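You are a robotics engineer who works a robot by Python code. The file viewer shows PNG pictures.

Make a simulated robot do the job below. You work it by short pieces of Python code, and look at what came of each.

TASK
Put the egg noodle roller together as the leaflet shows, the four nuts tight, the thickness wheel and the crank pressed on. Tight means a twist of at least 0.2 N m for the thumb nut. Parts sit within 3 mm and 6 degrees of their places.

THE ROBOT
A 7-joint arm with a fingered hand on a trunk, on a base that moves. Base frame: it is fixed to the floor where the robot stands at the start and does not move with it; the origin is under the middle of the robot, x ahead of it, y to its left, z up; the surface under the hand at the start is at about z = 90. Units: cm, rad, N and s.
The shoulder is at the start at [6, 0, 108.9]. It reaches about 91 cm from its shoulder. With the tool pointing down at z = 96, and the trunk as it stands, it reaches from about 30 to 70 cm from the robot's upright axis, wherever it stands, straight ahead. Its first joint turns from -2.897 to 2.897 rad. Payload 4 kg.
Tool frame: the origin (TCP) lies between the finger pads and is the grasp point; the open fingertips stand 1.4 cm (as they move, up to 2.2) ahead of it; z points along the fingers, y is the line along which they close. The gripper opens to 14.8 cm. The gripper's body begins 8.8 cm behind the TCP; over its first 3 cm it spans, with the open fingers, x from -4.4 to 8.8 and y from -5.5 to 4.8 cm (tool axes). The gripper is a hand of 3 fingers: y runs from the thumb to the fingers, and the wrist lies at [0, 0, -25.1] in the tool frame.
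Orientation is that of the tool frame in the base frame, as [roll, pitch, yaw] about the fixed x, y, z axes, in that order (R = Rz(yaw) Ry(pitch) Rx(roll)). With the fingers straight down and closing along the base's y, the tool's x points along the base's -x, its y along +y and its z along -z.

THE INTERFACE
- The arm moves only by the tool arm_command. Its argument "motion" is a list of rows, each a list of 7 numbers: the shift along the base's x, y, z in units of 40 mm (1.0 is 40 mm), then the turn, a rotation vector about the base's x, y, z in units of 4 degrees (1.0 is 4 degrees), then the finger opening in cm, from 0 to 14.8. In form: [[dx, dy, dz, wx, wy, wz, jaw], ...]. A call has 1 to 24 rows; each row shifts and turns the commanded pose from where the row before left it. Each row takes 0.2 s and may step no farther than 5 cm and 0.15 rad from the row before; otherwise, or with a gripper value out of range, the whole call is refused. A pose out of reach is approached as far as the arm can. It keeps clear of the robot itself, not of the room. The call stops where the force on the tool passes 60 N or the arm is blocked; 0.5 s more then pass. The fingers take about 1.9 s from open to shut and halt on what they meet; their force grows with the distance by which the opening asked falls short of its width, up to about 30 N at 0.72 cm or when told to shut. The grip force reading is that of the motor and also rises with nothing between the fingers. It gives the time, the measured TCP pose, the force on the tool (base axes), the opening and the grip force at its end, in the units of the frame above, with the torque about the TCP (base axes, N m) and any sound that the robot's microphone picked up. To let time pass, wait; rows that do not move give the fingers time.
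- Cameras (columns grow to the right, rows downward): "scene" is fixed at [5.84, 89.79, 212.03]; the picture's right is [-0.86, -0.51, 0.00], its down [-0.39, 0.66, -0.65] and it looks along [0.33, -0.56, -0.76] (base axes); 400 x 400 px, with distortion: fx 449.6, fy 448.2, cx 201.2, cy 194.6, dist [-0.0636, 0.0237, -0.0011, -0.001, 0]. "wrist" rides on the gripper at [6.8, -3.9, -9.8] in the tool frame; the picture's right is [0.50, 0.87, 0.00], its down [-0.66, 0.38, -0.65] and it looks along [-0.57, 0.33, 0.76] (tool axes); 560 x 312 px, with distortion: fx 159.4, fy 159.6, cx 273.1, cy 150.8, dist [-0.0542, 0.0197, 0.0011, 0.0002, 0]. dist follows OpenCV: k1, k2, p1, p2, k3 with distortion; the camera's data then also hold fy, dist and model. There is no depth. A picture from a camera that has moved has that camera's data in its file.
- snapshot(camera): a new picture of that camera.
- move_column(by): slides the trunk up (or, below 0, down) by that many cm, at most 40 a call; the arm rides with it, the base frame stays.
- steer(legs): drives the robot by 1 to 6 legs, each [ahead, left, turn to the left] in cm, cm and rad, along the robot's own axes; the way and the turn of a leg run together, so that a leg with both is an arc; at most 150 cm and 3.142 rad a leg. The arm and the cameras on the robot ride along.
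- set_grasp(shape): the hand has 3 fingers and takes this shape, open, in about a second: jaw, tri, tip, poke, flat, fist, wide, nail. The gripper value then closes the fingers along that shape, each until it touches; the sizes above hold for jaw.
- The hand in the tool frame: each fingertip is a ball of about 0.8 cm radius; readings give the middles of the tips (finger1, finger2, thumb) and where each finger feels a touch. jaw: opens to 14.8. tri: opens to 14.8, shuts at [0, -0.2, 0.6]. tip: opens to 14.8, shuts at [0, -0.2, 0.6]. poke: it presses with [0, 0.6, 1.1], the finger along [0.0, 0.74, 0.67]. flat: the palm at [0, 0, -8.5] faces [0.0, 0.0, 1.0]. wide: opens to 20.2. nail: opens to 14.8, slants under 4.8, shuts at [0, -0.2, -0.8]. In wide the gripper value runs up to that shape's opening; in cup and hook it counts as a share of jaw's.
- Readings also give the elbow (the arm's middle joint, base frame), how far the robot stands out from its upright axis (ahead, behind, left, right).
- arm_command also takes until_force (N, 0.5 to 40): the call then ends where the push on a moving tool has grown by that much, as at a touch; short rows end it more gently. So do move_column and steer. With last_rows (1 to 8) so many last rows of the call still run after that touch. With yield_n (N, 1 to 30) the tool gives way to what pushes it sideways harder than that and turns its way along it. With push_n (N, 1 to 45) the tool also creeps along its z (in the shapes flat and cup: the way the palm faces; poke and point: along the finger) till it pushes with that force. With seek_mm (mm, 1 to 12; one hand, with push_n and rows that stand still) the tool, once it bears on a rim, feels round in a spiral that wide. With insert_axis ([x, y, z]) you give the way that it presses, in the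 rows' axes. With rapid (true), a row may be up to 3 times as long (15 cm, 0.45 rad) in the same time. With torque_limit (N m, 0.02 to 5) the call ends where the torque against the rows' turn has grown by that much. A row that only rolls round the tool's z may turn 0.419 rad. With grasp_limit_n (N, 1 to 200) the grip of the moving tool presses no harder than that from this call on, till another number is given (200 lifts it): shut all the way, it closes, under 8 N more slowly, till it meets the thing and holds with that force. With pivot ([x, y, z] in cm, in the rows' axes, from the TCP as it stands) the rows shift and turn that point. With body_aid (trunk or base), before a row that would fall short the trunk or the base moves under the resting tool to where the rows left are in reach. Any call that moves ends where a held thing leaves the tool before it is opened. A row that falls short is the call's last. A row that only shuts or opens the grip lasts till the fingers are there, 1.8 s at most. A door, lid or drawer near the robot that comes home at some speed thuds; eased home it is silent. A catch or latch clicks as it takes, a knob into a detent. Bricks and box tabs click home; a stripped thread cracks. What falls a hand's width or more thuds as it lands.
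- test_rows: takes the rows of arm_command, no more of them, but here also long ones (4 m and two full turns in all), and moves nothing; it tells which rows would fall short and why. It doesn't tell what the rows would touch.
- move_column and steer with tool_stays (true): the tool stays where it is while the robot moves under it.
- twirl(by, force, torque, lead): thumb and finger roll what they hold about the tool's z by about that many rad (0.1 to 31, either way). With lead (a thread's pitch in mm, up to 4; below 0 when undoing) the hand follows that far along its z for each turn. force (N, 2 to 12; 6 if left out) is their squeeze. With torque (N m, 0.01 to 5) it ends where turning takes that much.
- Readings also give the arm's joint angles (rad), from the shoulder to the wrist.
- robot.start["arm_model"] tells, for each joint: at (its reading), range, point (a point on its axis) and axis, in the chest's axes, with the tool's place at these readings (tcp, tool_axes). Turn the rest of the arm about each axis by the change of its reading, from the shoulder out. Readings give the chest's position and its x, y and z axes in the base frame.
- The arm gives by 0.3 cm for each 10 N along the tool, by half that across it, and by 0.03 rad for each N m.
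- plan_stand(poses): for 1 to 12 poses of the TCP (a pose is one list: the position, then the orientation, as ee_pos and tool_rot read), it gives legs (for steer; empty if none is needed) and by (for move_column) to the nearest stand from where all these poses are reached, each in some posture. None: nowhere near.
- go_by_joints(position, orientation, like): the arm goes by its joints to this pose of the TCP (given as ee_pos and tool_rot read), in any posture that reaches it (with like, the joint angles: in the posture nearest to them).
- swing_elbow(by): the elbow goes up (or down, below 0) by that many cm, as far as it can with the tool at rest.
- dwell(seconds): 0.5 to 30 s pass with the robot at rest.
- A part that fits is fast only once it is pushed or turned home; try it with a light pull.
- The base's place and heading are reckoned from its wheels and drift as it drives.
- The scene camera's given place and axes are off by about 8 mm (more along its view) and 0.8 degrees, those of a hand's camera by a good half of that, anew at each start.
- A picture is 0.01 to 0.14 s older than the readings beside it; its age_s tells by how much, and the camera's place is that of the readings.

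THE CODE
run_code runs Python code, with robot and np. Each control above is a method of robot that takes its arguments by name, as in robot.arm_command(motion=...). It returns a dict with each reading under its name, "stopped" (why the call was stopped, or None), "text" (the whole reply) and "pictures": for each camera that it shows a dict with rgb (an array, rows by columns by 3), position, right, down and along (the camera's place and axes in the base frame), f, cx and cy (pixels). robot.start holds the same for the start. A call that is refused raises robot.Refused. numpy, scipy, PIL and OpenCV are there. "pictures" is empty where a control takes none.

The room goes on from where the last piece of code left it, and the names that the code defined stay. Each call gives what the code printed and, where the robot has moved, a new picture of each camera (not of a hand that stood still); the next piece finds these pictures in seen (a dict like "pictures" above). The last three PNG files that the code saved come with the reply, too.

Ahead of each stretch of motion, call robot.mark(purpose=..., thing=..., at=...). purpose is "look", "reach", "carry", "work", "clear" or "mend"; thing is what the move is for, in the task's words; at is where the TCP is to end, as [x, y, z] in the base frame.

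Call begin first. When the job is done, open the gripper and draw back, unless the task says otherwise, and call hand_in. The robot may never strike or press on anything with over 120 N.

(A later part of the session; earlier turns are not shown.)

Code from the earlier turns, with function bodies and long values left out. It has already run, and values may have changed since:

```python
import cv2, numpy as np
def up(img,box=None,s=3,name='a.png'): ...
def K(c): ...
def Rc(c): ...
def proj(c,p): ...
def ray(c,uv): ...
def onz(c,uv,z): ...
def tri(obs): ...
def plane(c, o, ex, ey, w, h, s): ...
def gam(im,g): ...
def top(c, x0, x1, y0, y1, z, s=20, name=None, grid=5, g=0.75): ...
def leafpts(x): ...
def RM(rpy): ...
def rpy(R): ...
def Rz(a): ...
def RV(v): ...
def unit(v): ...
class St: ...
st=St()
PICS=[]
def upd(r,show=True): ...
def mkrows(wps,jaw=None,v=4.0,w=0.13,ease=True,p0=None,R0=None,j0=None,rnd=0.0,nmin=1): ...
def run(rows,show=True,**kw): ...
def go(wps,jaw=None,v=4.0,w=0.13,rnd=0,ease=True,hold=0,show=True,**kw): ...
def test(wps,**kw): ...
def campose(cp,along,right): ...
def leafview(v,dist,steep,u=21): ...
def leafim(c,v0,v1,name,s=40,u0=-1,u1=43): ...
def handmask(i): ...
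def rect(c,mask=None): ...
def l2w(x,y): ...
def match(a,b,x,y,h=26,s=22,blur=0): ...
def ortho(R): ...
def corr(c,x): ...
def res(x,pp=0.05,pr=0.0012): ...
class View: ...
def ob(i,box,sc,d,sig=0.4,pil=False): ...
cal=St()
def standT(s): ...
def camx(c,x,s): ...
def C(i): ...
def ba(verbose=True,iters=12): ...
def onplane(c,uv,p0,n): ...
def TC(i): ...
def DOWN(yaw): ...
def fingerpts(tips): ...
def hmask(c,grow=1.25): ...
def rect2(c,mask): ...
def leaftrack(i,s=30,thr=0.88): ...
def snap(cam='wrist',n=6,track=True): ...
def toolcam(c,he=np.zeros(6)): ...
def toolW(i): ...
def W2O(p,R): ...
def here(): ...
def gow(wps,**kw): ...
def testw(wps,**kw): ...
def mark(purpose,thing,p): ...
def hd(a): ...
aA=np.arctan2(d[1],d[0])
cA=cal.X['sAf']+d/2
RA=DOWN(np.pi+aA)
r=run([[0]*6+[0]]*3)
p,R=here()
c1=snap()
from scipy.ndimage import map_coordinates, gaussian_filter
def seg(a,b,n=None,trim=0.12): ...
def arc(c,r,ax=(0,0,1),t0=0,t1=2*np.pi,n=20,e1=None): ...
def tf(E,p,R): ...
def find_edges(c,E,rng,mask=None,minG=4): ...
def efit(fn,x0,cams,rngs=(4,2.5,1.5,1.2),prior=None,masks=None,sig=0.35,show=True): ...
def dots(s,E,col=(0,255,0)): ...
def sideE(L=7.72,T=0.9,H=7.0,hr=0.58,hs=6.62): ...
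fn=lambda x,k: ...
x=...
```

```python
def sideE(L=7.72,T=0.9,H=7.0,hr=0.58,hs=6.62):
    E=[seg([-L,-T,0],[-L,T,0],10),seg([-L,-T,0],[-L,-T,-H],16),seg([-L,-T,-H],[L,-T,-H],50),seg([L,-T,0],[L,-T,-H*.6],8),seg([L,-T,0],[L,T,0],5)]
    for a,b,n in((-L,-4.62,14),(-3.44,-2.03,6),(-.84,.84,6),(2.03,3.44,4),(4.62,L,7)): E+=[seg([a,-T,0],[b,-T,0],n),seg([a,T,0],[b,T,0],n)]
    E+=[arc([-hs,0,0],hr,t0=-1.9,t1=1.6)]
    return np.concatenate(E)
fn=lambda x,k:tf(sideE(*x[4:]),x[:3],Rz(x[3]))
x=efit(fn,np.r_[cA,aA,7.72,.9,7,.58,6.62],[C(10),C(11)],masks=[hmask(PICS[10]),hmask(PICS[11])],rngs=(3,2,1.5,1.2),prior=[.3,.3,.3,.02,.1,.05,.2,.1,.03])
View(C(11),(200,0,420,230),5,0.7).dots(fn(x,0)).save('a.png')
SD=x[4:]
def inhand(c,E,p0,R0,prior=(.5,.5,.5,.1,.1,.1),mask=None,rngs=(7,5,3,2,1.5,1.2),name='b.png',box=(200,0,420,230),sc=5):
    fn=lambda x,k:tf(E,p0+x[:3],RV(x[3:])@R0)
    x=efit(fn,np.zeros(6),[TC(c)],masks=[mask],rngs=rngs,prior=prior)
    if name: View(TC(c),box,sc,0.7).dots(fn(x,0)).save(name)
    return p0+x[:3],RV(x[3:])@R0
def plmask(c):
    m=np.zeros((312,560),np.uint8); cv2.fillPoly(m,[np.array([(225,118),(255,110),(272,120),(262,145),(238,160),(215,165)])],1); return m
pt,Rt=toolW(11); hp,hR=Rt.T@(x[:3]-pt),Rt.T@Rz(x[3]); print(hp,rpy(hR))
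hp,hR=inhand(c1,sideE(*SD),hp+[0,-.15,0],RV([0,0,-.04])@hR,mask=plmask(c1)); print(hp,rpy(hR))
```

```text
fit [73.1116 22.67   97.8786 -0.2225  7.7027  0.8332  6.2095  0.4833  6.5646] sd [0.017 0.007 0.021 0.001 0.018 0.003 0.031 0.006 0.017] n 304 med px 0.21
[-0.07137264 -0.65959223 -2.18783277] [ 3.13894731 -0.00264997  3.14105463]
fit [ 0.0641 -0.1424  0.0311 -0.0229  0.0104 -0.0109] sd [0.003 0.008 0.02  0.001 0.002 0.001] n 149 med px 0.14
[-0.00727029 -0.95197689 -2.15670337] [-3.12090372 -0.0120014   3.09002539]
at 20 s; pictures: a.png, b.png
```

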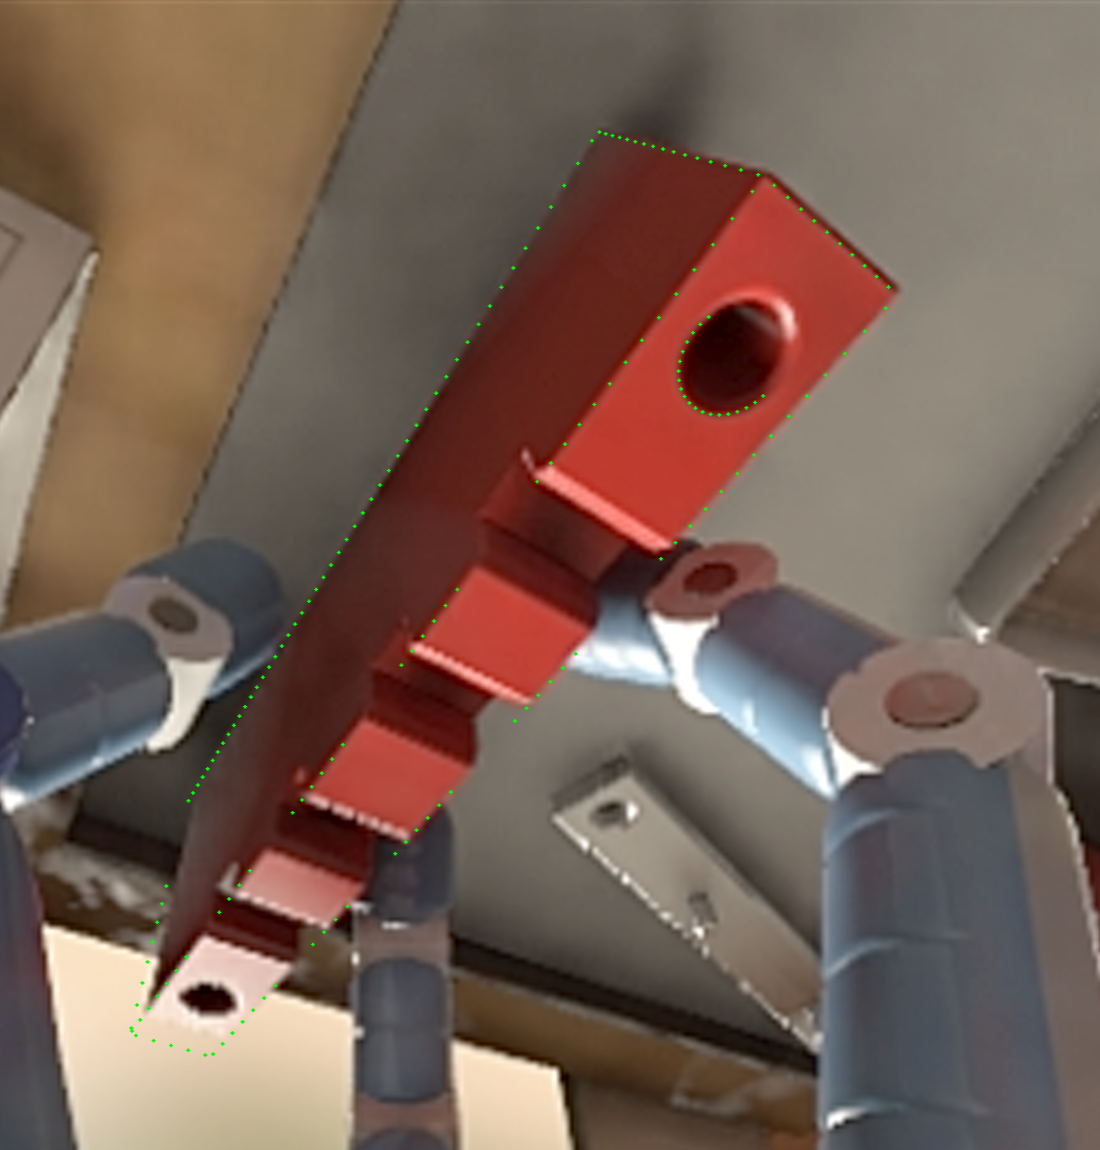

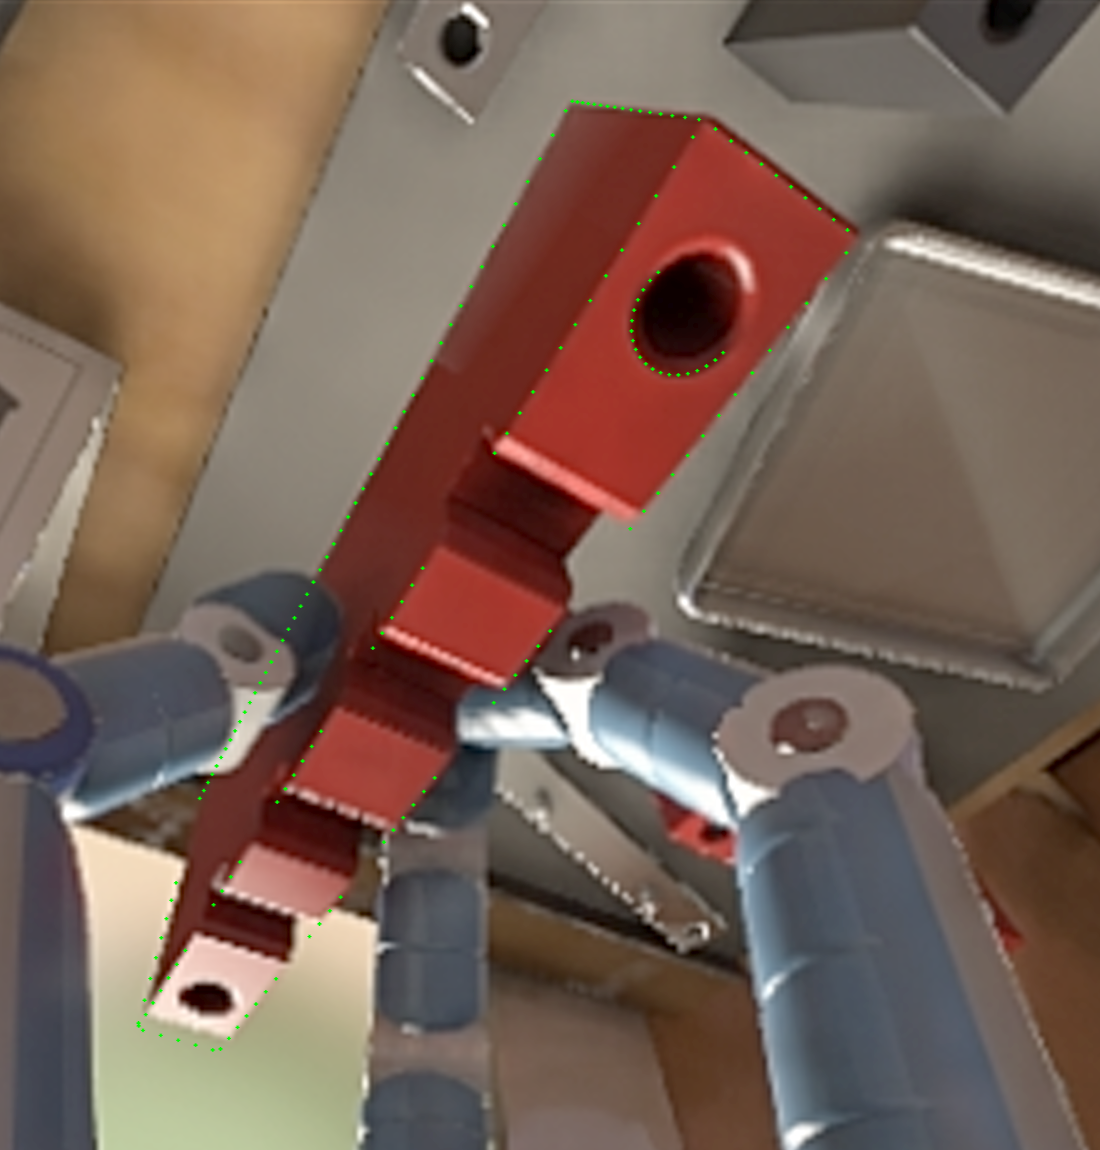

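```python
def sideE(L=7.72,T=0.9,H=7.0,hr=0.52,hs=6.62,s1=3.44,s2=.84,s3=2.03,s4=4.62):
    E=[seg([-L,-T,0],[-L,T,0],10),seg([-L,-T,0],[-L,-T,-H],16),seg([-L,-T,-H],[L,-T,-H],50),seg([L,-T,0],[L,-T,-H*.8],10)]
    for a,b,n in((-L,-4.62,14),(-3.44,-2.03,6),(-.84,.84,6),(2.03,3.44,4),(4.62,L,7)): E+=[seg([a,-T,0],[b,-T,0],n),seg([a,T,0],[b,T,0],n)]
    for s in(-s1,-s2,s3,s4): E+=[seg([s,-T,0],[s,T,0],7,.2)]
    E+=[arc([-hs,0,0],hr,t0=-1.9,t1=1.6),arc([hs,0,0],hr,t0=-1.9,t1=1.9,n=14)]
    return np.concatenate(E)
fn=lambda x,k:tf(sideE(*x[4:]),x[:3],Rz(x[3]))
x=efit(fn,np.r_[cA,aA,7.72,.9,7,.52,6.62,3.44,.84,2.03,4.62],[C(10),C(11)],masks=[hmask(PICS[10]),plmask(0)],rngs=(3,2,1.5,1.2),prior=[.3,.3,.002,.02,.1,.05,.2,.1,.03,.1,.1,.1,.1])
View(C(11),(200,0,420,230),5,0.7).dots(fn(x,0)).save('a.png')
SD=x[4:]
x=efit(lambda y,k:tf(sideE(*SD),y[:3],RV([y[4],y[5],0])@Rz(y[3])),np.r_[x[:4],0,0],[C(11)],masks=[plmask(0)],rngs=(2,1.5,1.2))
pt,Rt=toolW(11); hp,hR=Rt.T@(x[:3]-pt),Rt.T@Rz(x[3]); print(hp,rpy(hR))
hp,hR=inhand(c1,sideE(*SD),hp+[0,-.15,0],RV([0,0,-.04])@hR,mask=plmask(c1)); print(hp,rpy(hR))
```

```text
fit [73.2646 22.8887 97.266  -0.2245  7.8842  0.8558  6.6731  0.5356  6.6611  3.5145  0.8689  2.1657  4.8006] sd [0.013 0.005 0.002 0.001 0.013 0.004 0.033 0.008 0.009 0.015 0.016 0.017 0.019] n 399 med px 0.54
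fit [73.2332 22.9254 97.3243 -0.2222 -0.0017  0.0042] sd [0.003 0.005 0.007 0.001 0.001 0.001] n 198 med px 0.21
[-0.13198967 -0.38514456 -1.63262995] [ 3.13894817 -0.00265082  3.14073088]
fit [ 0.061  -0.2247 -0.0554 -0.0206  0.0052 -0.0069] sd [0.003 0.004 0.007 0.001 0.001 0.001] n 200 med px 0.29
[-0.0710078  -0.75983202 -1.68805808] [-3.12341554 -0.00696219  3.09372735]
at 20 s; pictures: a.png, b.png
```

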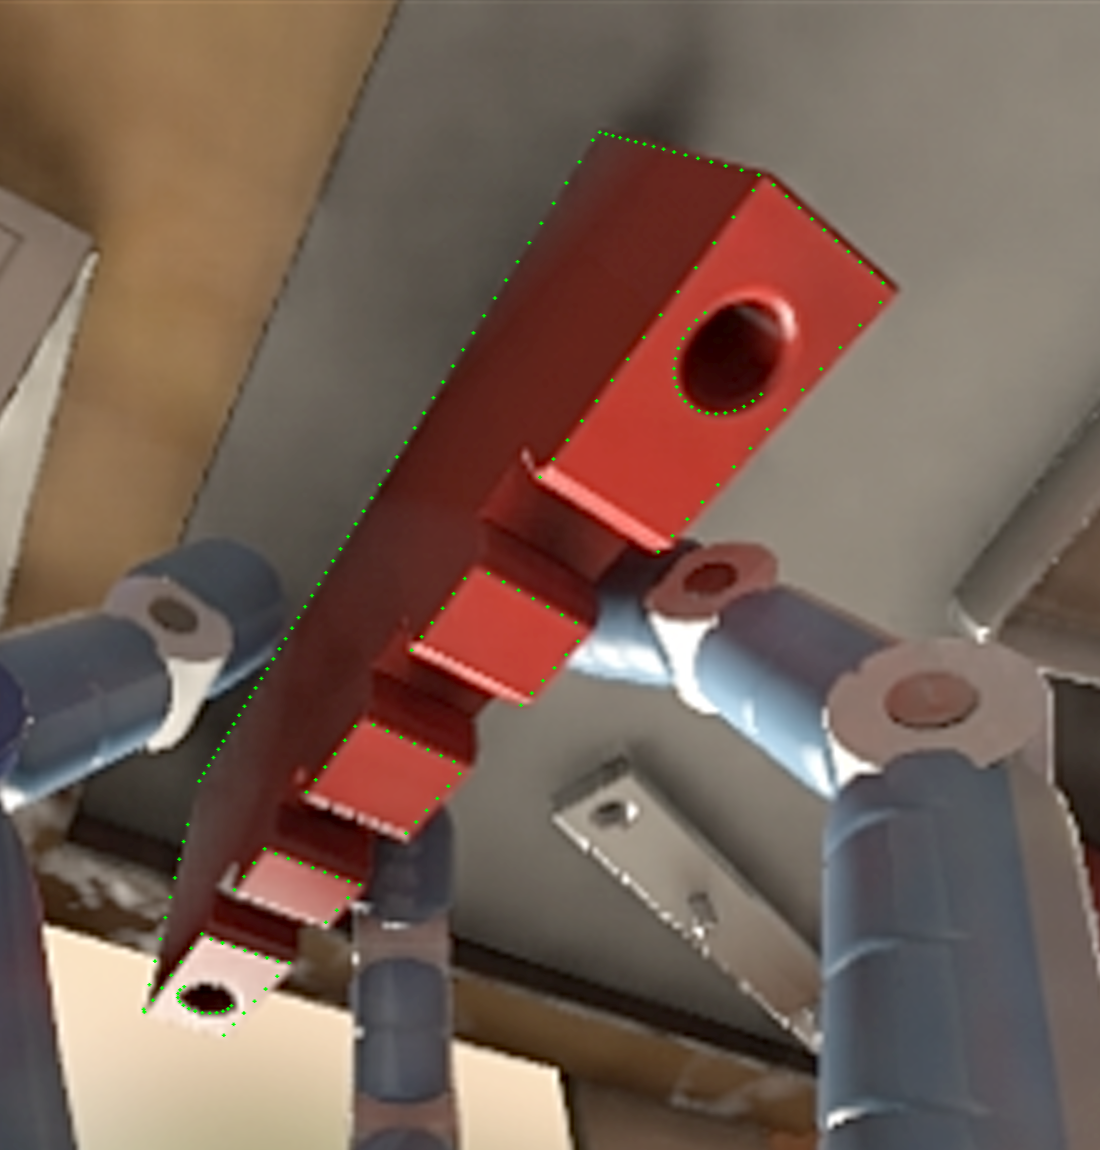

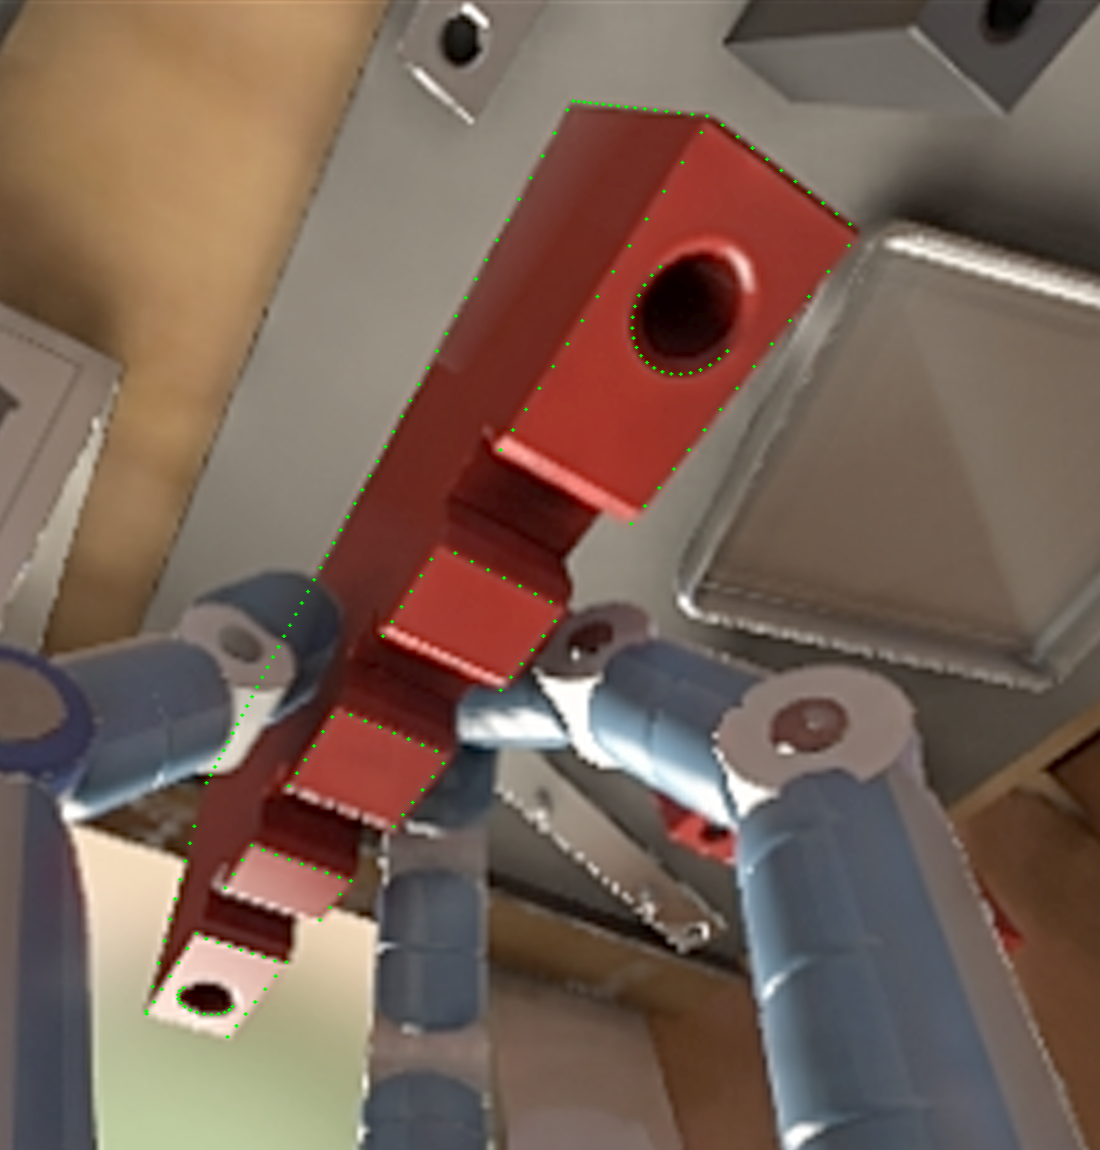

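```python
AS=St()
def setAS():
    X=cal.X; AS.o=(X['FR_t']+X['FL_t']+X['BR_t']+X['BL_t'])/4; AS.top=AS.o[2]; AS.o[2]=X['FR_b'][2]
    a=X['BR_t']+X['BL_t']-X['FR_t']-X['FL_t']; b=X['FL_t']+X['BL_t']-X['FR_t']-X['BR_t']
    AS.a=(np.arctan2(a[1],a[0])+np.arctan2(b[1],b[0])-np.pi/2)/2; AS.R=Rz(AS.a); AS.hx=np.linalg.norm(a)/4; AS.hy=np.linalg.norm(b)/4
    print('AS',AS.o.round(3),round(AS.a,4),'hx',round(AS.hx,3),'hy',round(AS.hy,3),'top',round(AS.top,2))
def A(x,y,z): return AS.o+AS.R@np.array([x,y,z],float)
def toA(p): return (np.array(p)-AS.o)@AS.R
def toolfor(po,Ro,hp,hR): R=Ro@hR.T; return np.array(po)-R@hp,R
setAS()
pv,Rv=toolfor(A(-2.5,-AS.hy+4,20.0),AS.R,hp,hR); print(pv)
p,R=here()
testw([((61,19,110),None),(pv,Rv)])
mark('carry','side plate',toolfor(A(0,-AS.hy,6.95),AS.R,hp,hR)[0])
gow([((61,20,110),None),(pv,Rv)],rnd=4,v=3.5)
c=snap(); leaftrack(c['id'])
v=View(C(c),None,3,0.7)
for n in('FR','FL','BR','BL'): v.circ(cal.X[n+'_t'],.4).circ(cal.X[n+'_b'],.4)
v.save('a.png')
```

```text
AS [50.511  5.639 91.497] -0.4939 hx 6.637 hy 8.551 top 102.03
[ 46.47900569   3.47211144 109.7951285 ]
every row is in reach
fingertips at the last pose, as now bent (base frame): [[46.3, 4.7, 109.8], [47.2, 4.1, 109.5], [45.7, 1.9, 109.5]]
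t 22.2 pos [46.8, 3.62, 109.88] rot [-3.117, 0.009, 2.603] F [-0.4, 0.4, -3.9] T [0.01, -0.01, 0.02] w 1.94 g 29.9 stop None
   | touch: [-, [-0.23, 0.31, 0.54], [-0.05, -1.74, 0.52]]
   | joints allow a turn about the tool's z of: [5.585, -1.047]
pic 15 wrist
leaf 15 4 [ 0.15 -0.09]
at 22 s; pictures: scene, wrist, a.png
```

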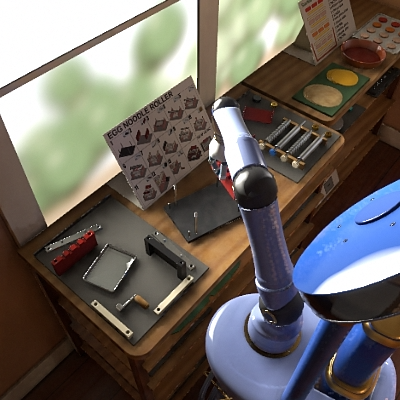

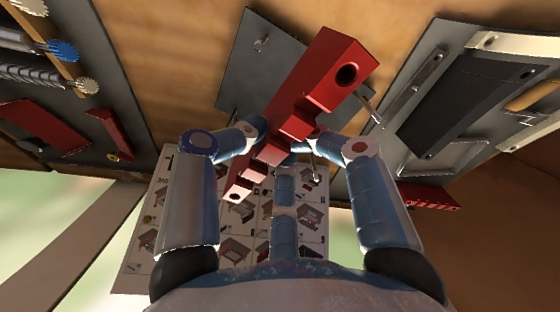

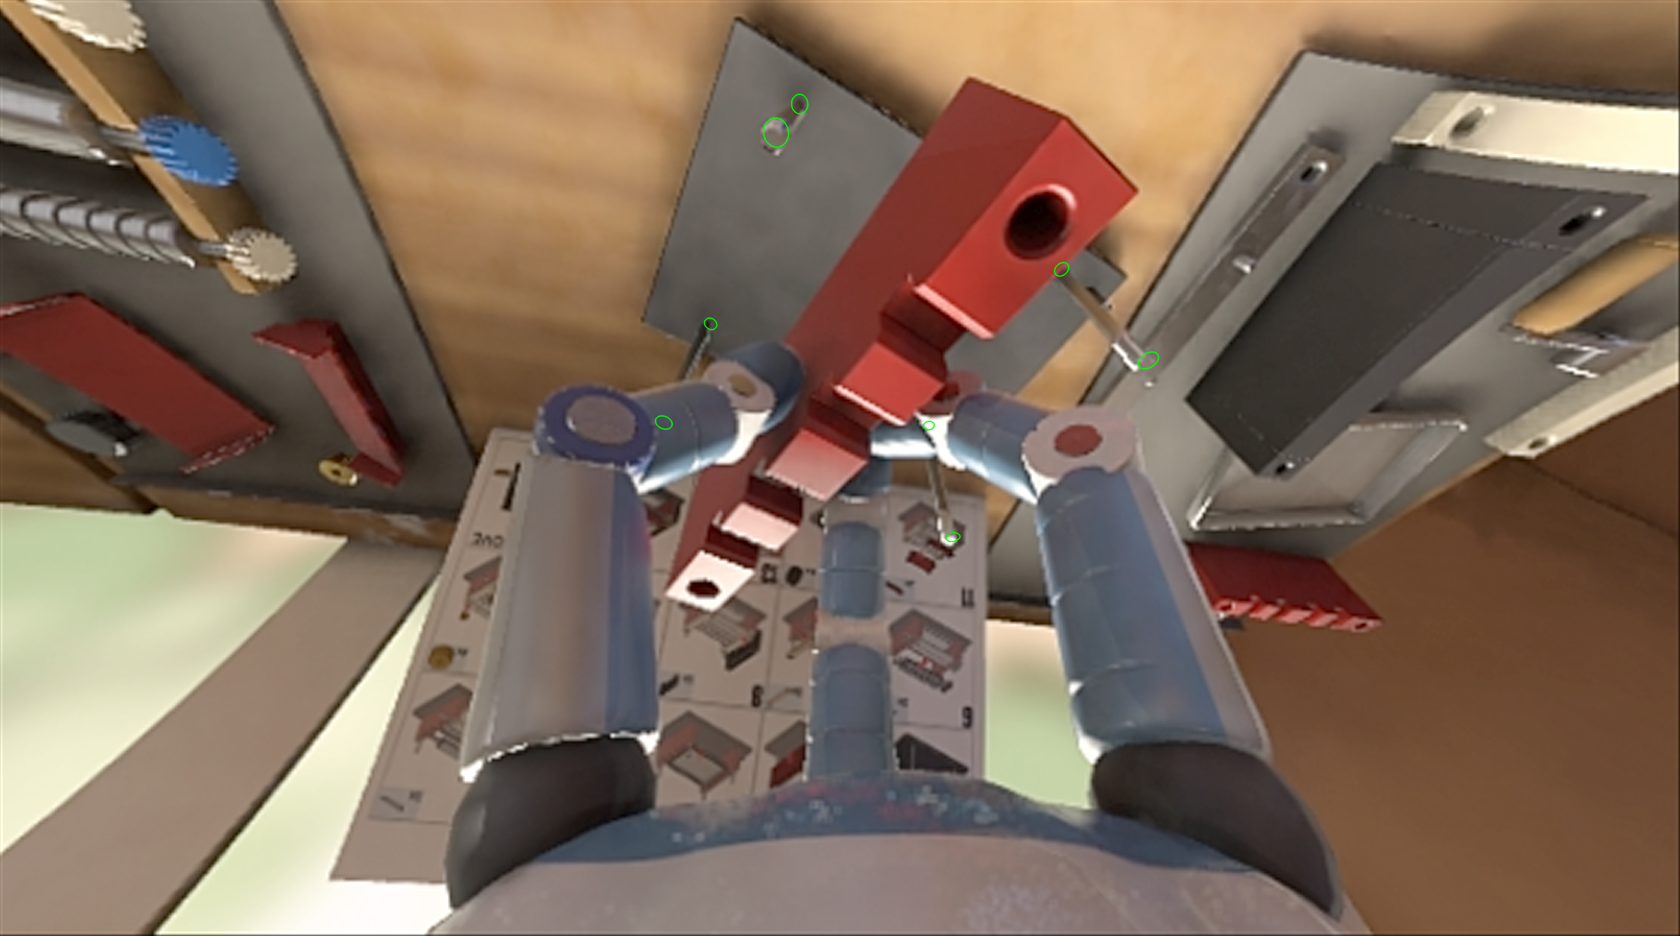

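```python
print(st.r['fingertips'])
v=View(C(c),(205,0,305,135),11,0.8)
v.ticks().save('a.png')
v=View(C(c),(295,70,400,195),11,0.8)
v.ticks().save('c.png')
hp,hR=inhand(c,sideE(*SD),hp+[0,-.05,0],RV([0,0,.06])@hR,mask=plmask(c1),rngs=(9,7,5,3,2,1.5,1.2)); print(hp,rpy(hR))
```

```text
[[0.65, 0.81, -0.02], [-0.33, 0.6, 0.51], [0.0, -2.07, 0.48]]
fit [-0.194   0.0271  0.0568  0.0192  0.0307  0.0445] sd [0.003 0.005 0.007 0.001 0.001 0.001] n 199 med px 0.23
[-0.26500464 -0.78275302 -1.63124814] [ 3.1394935  -0.03698906 -3.08455212]
at 22 s; pictures: a.png, c.png, b.png
```

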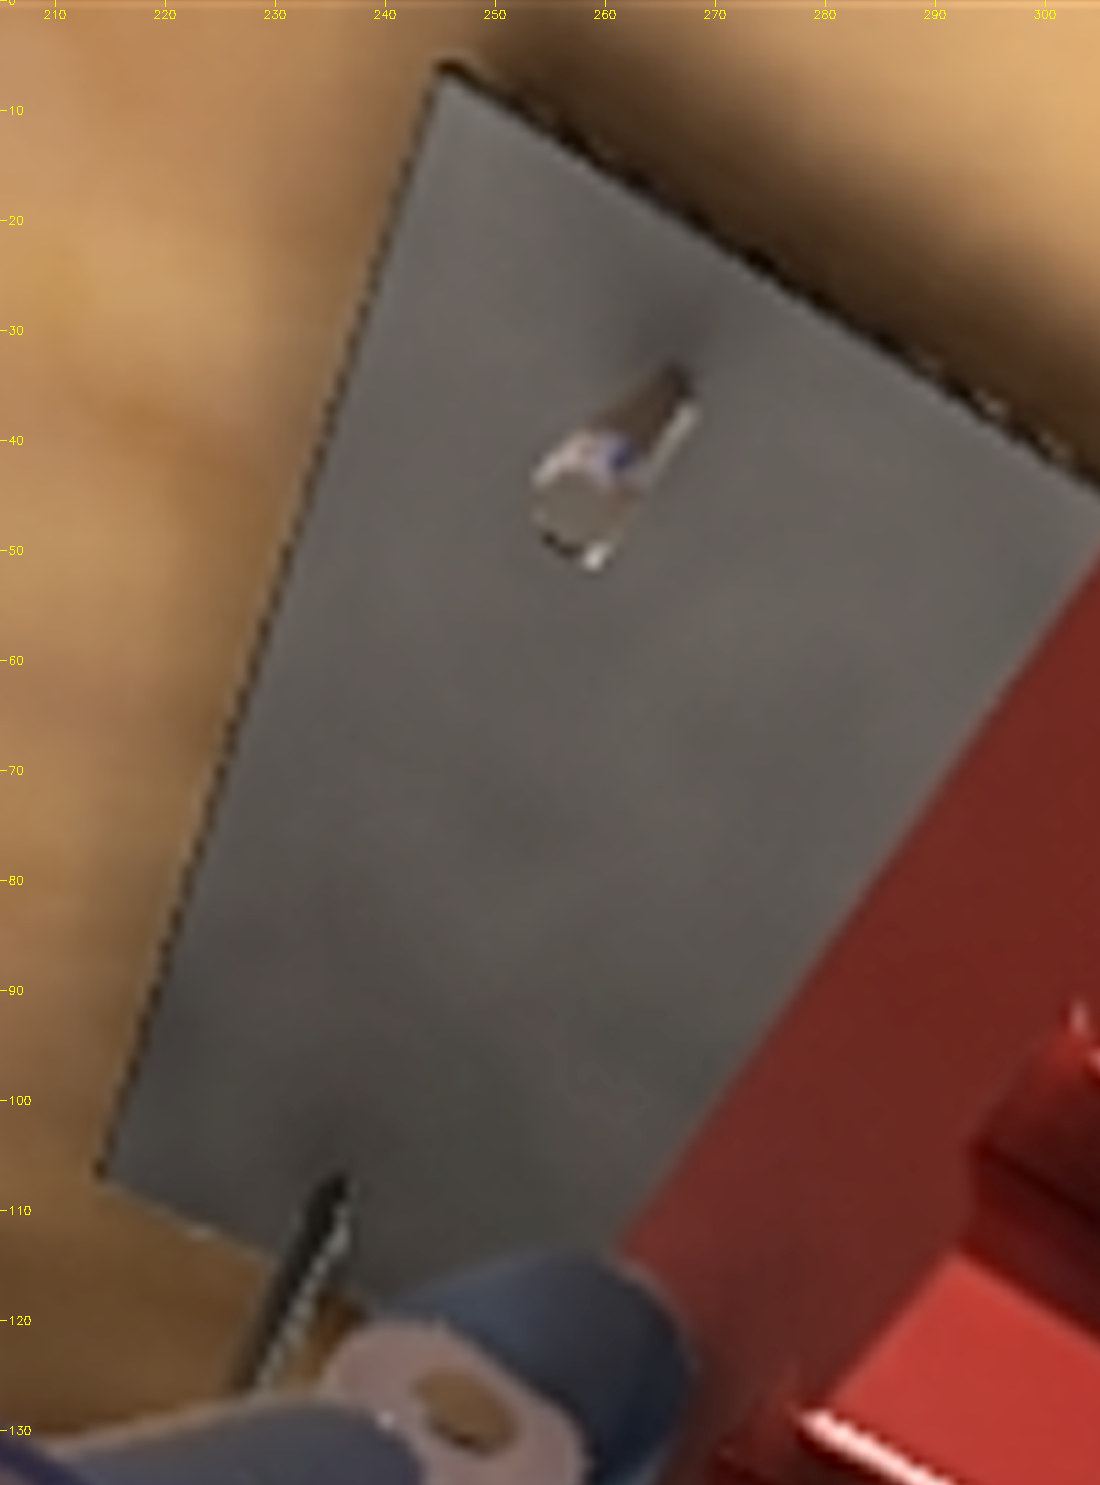

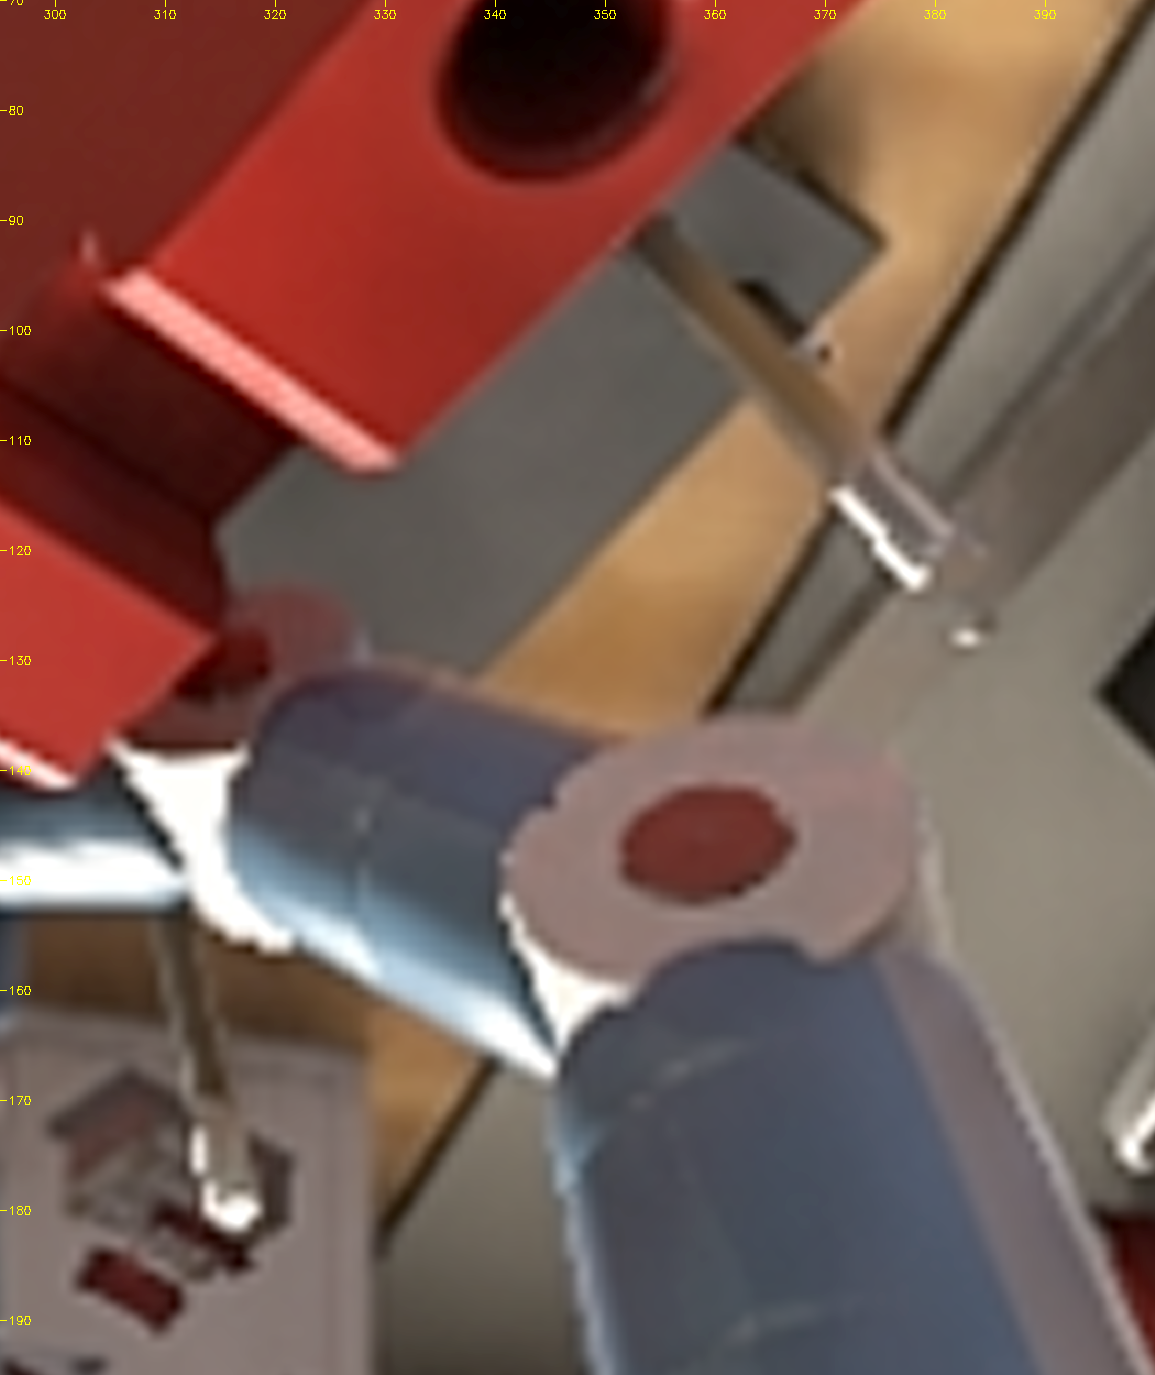

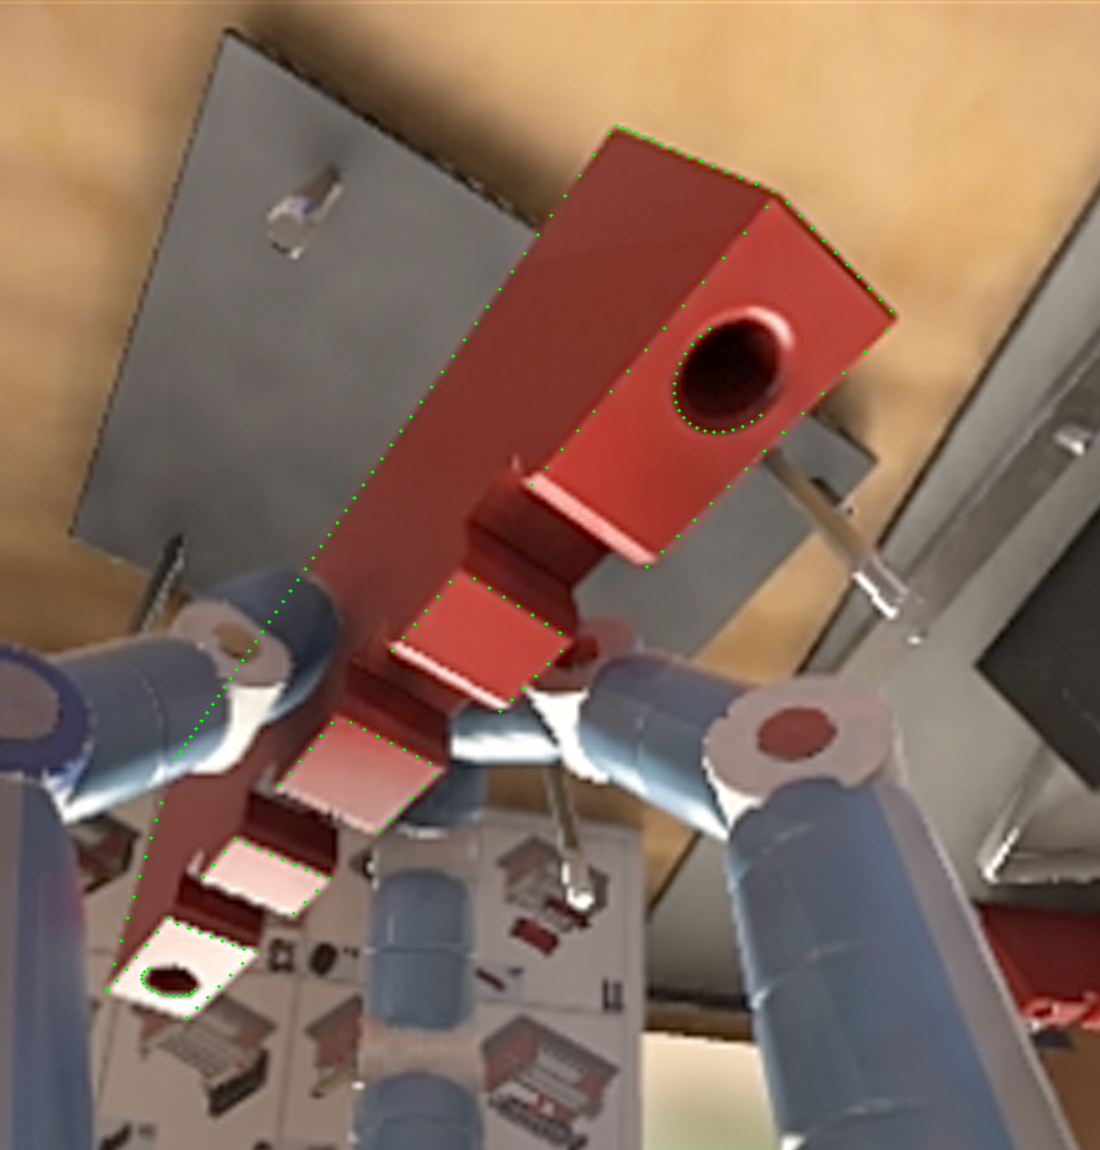

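```python
ob(15,(205,0),11,dict(FR_t=(576,512),FR_b=(669,392),BR_b=(334,1197),cFR=(440,72),cBR=(104,1180)),0.35)
ob(15,(295,70),11,dict(FL_t=(940,565),BL_t=(233,1208),cFL=(884,243),pFL_b=(752,293)),0.5)
ba(['FR_t','FL_t','BR_t','BL_t','FR_b','BR_b','cFR','cBR','cFL']); setAS()
pv,Rv=toolfor(A(0,-AS.hy,AS.top-AS.o[2]+7+1.0),AS.R,hp,hR); print(pv)
gow([(pv,Rv)],v=2.5)
c=snap(); leaftrack(c['id']); print(st.r['fingertips'])
hp,hR=inhand(c,sideE(*SD),hp,hR,mask=plmask(c1),rngs=(9,7,5,3,2,1.5,1.2)); print(hp,rpy(hR))
v=View(C(c),(200,0,420,230),5,0.7)
for n in('FR','FL','BR','BL'): v.circ(cal.X[n+'_t'],.4).circ(cal.X[n+'_b'],.4)
v.line([cal.X[n] for n in('cFR','cFL','cBL','cBR')],closed=True).save('a.png')
```

```text
he [-0.6234  0.0517 -0.126  -0.0048 -0.0063 -0.0078] sd [0.036  0.0456 0.0484 0.001  0.0011 0.001 ]
sc [ 0.4814  0.7168  0.2026  0.0014  0.0127 -0.    ] chi 139.2 872 prior 35.2 tips [ 2.8  1.3 -1.3  0.5 -0.3 -0.9  0.2  0.  -0.3  1.8  0.5 -1.3]
{1: array([-0.3418, -0.0063, -0.0004])}
cBR [52.13 -9.3  91.54] [0.07 0.06 0.08] 2:-0.4,0.0 1:-0.5,0.6 0:-0.2,-0.0 7:0.4,-1.4 15:0.2,0.7
BR_b [52.27 -5.07 91.56] [0.06 0.05 0.08] 2:-0.3,0.4 1:0.3,-0.5 0:0.2,0.1 7:-0.7,0.2 15:0.6,-0.2
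BR_t [ 52.28  -5.07 102.08] [0.06 0.05 0.08] 2:0.8,0.3 0:0.2,0.2 7:-0.2,0.3
BL_t [ 60.34   9.93 102.08] [0.07 0.06 0.08] 2:0.4,0.3 1:0.5,-0.3 0:0.5,0.1 15:0.1,-0.2
FL_t [ 48.67  16.21 102.08] [0.07 0.07 0.08] 2:-0.2,0.4 1:0.4,-0.1 0:0.2,-0.0 15:0.4,-0.2
cFR [37.26 -1.45 91.55] [0.07 0.08 0.09] 1:0.4,0.4 0:0.3,0.2 15:-0.1,0.1
FR_b [40.61  1.21 91.55] [0.06 0.06 0.08] 1:0.1,-0.8 0:-0.4,0.4 15:-0.3,0.2
FR_t [ 40.61   1.2  102.08] [0.06 0.06 0.08] 1:0.5,0.2 0:0.2,0.2 15:-0.1,-0.6
cFL [48.9  20.4  91.54] [0.1  0.1  0.09] 1:0.1,0.0 0:0.1,-0.2 15:0.1,0.1
AS [50.476  5.569 91.549] -0.4932 hx 6.623 hy 8.516 top 102.08
[ 46.58921493  -1.13626883 108.43849228]
t 23.1 pos [46.9, -1.18, 108.35] rot [3.134, 0.036, 2.706] F [0.2, 0.0, -5.1] T [-0.02, -0.01, 0.01] w 1.92 g 30.0 stop None
   | touch: [-, [-0.18, 0.32, 0.59], [-0.01, -1.68, 0.51]]
   | joints allow a turn about the tool's z of: [5.76, -0.873]
pic 16 wrist
leaf 16 6 [-0.1   0.08]
[[0.65, 0.81, -0.02], [-0.44, 0.66, 0.52], [0.0, -2.07, 0.48]]
fit [-0.0334 -0.0259 -0.0027  0.0003  0.0066  0.0236] sd [0.003 0.005 0.007 0.001 0.001 0.001] n 200 med px 0.22
[-0.29837339 -0.80863356 -1.63393656] [ 3.13877894 -0.0435327  -3.06091638]
at 23 s; pictures: scene, wrist, b.png, a.png
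```

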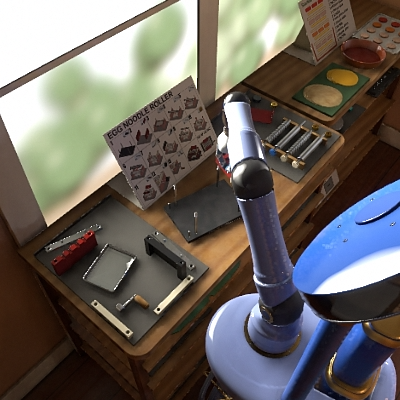

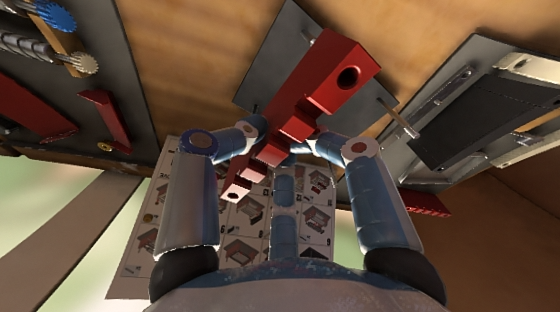

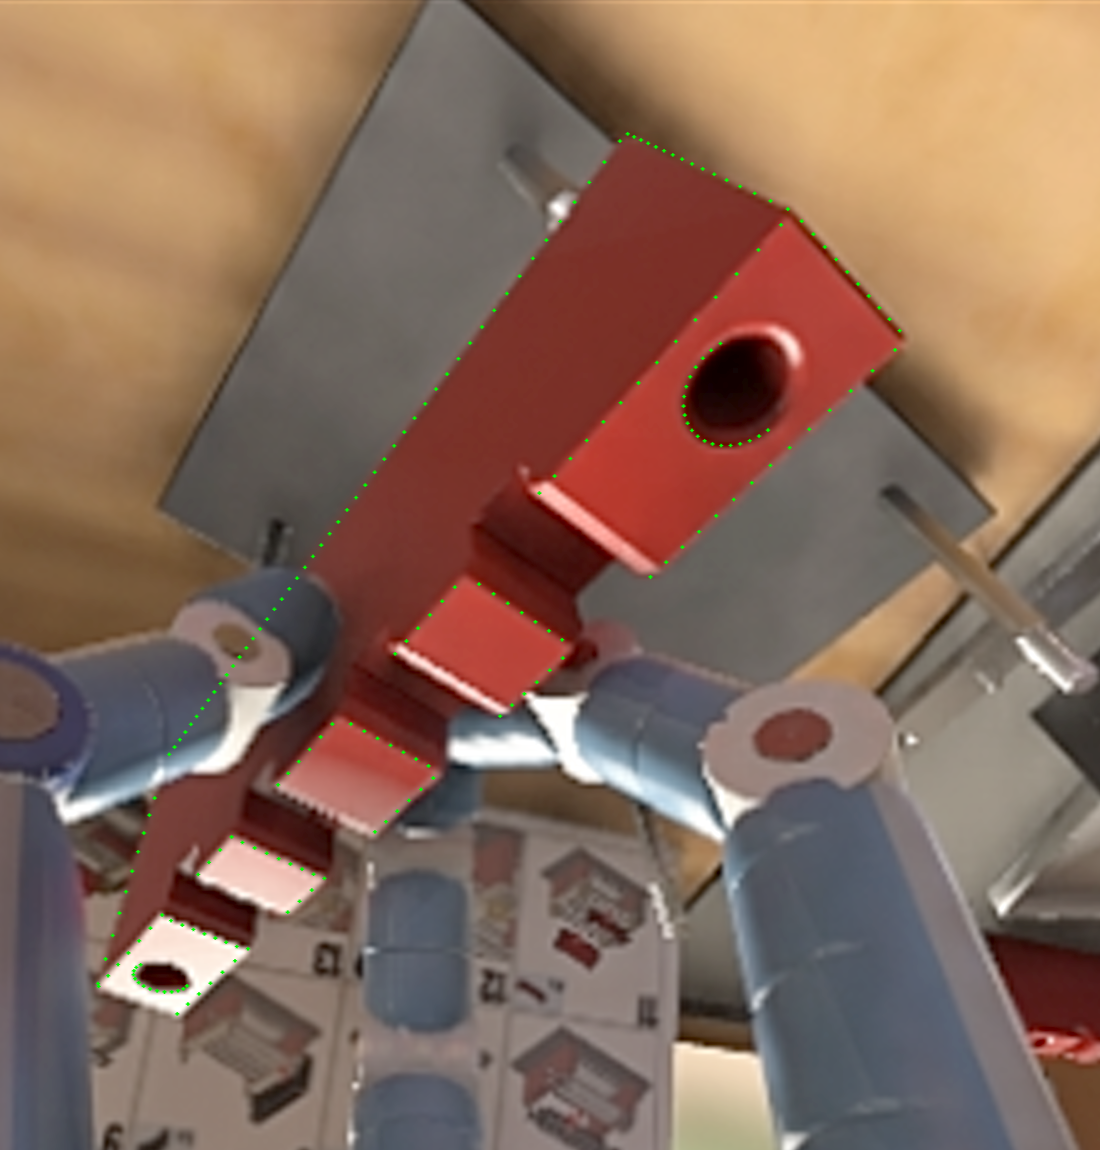

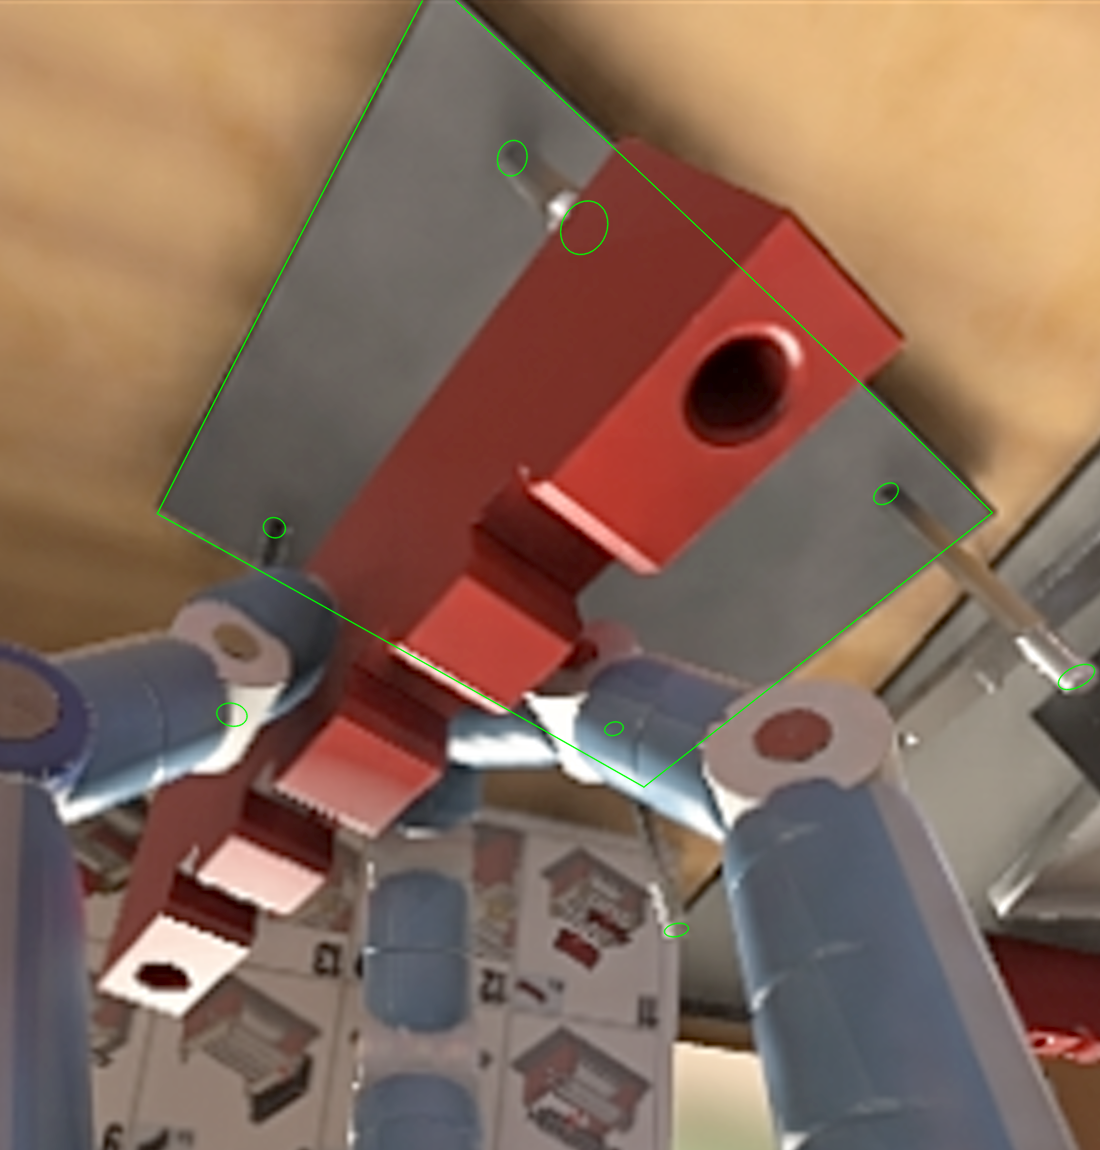

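```python
upd(robot.dwell(seconds=2.0))
c=snap(); print(st.r['fingertips'])
hp,hR=inhand(c,sideE(*SD),hp,hR,mask=plmask(c1),rngs=(7,5,3,2,1.5,1.2)); print(hp,rpy(hR))
```

```text
t 25.1 pos [46.93, -1.21, 108.38] rot [3.139, 0.033, 2.703] F [0.3, 0.0, -4.1] T [0.07, 0.0, 0.0] w 1.86 g 29.9 stop None
   | mean force: [-0.04, -0.13, -4.57]
   | touch: [[-0.05, 0.56, 0.33], [-0.48, 0.26, 0.59], [-0.04, -1.64, 0.58]]
pic 17 wrist
[[0.18, 0.82, -0.04], [-0.76, 0.49, 0.56], [0.0, -2.07, 0.48]]
fit [-0.0513 -0.0532  0.0142 -0.0505 -0.0184  0.0198] sd [0.005 0.009 0.009 0.003 0.002 0.002] n 112 med px 0.62
[-0.34967501 -0.8618507  -1.61973018] [-3.09247409 -0.02968773 -3.04302926]
at 25 s; pictures: scene, wrist, b.png
```

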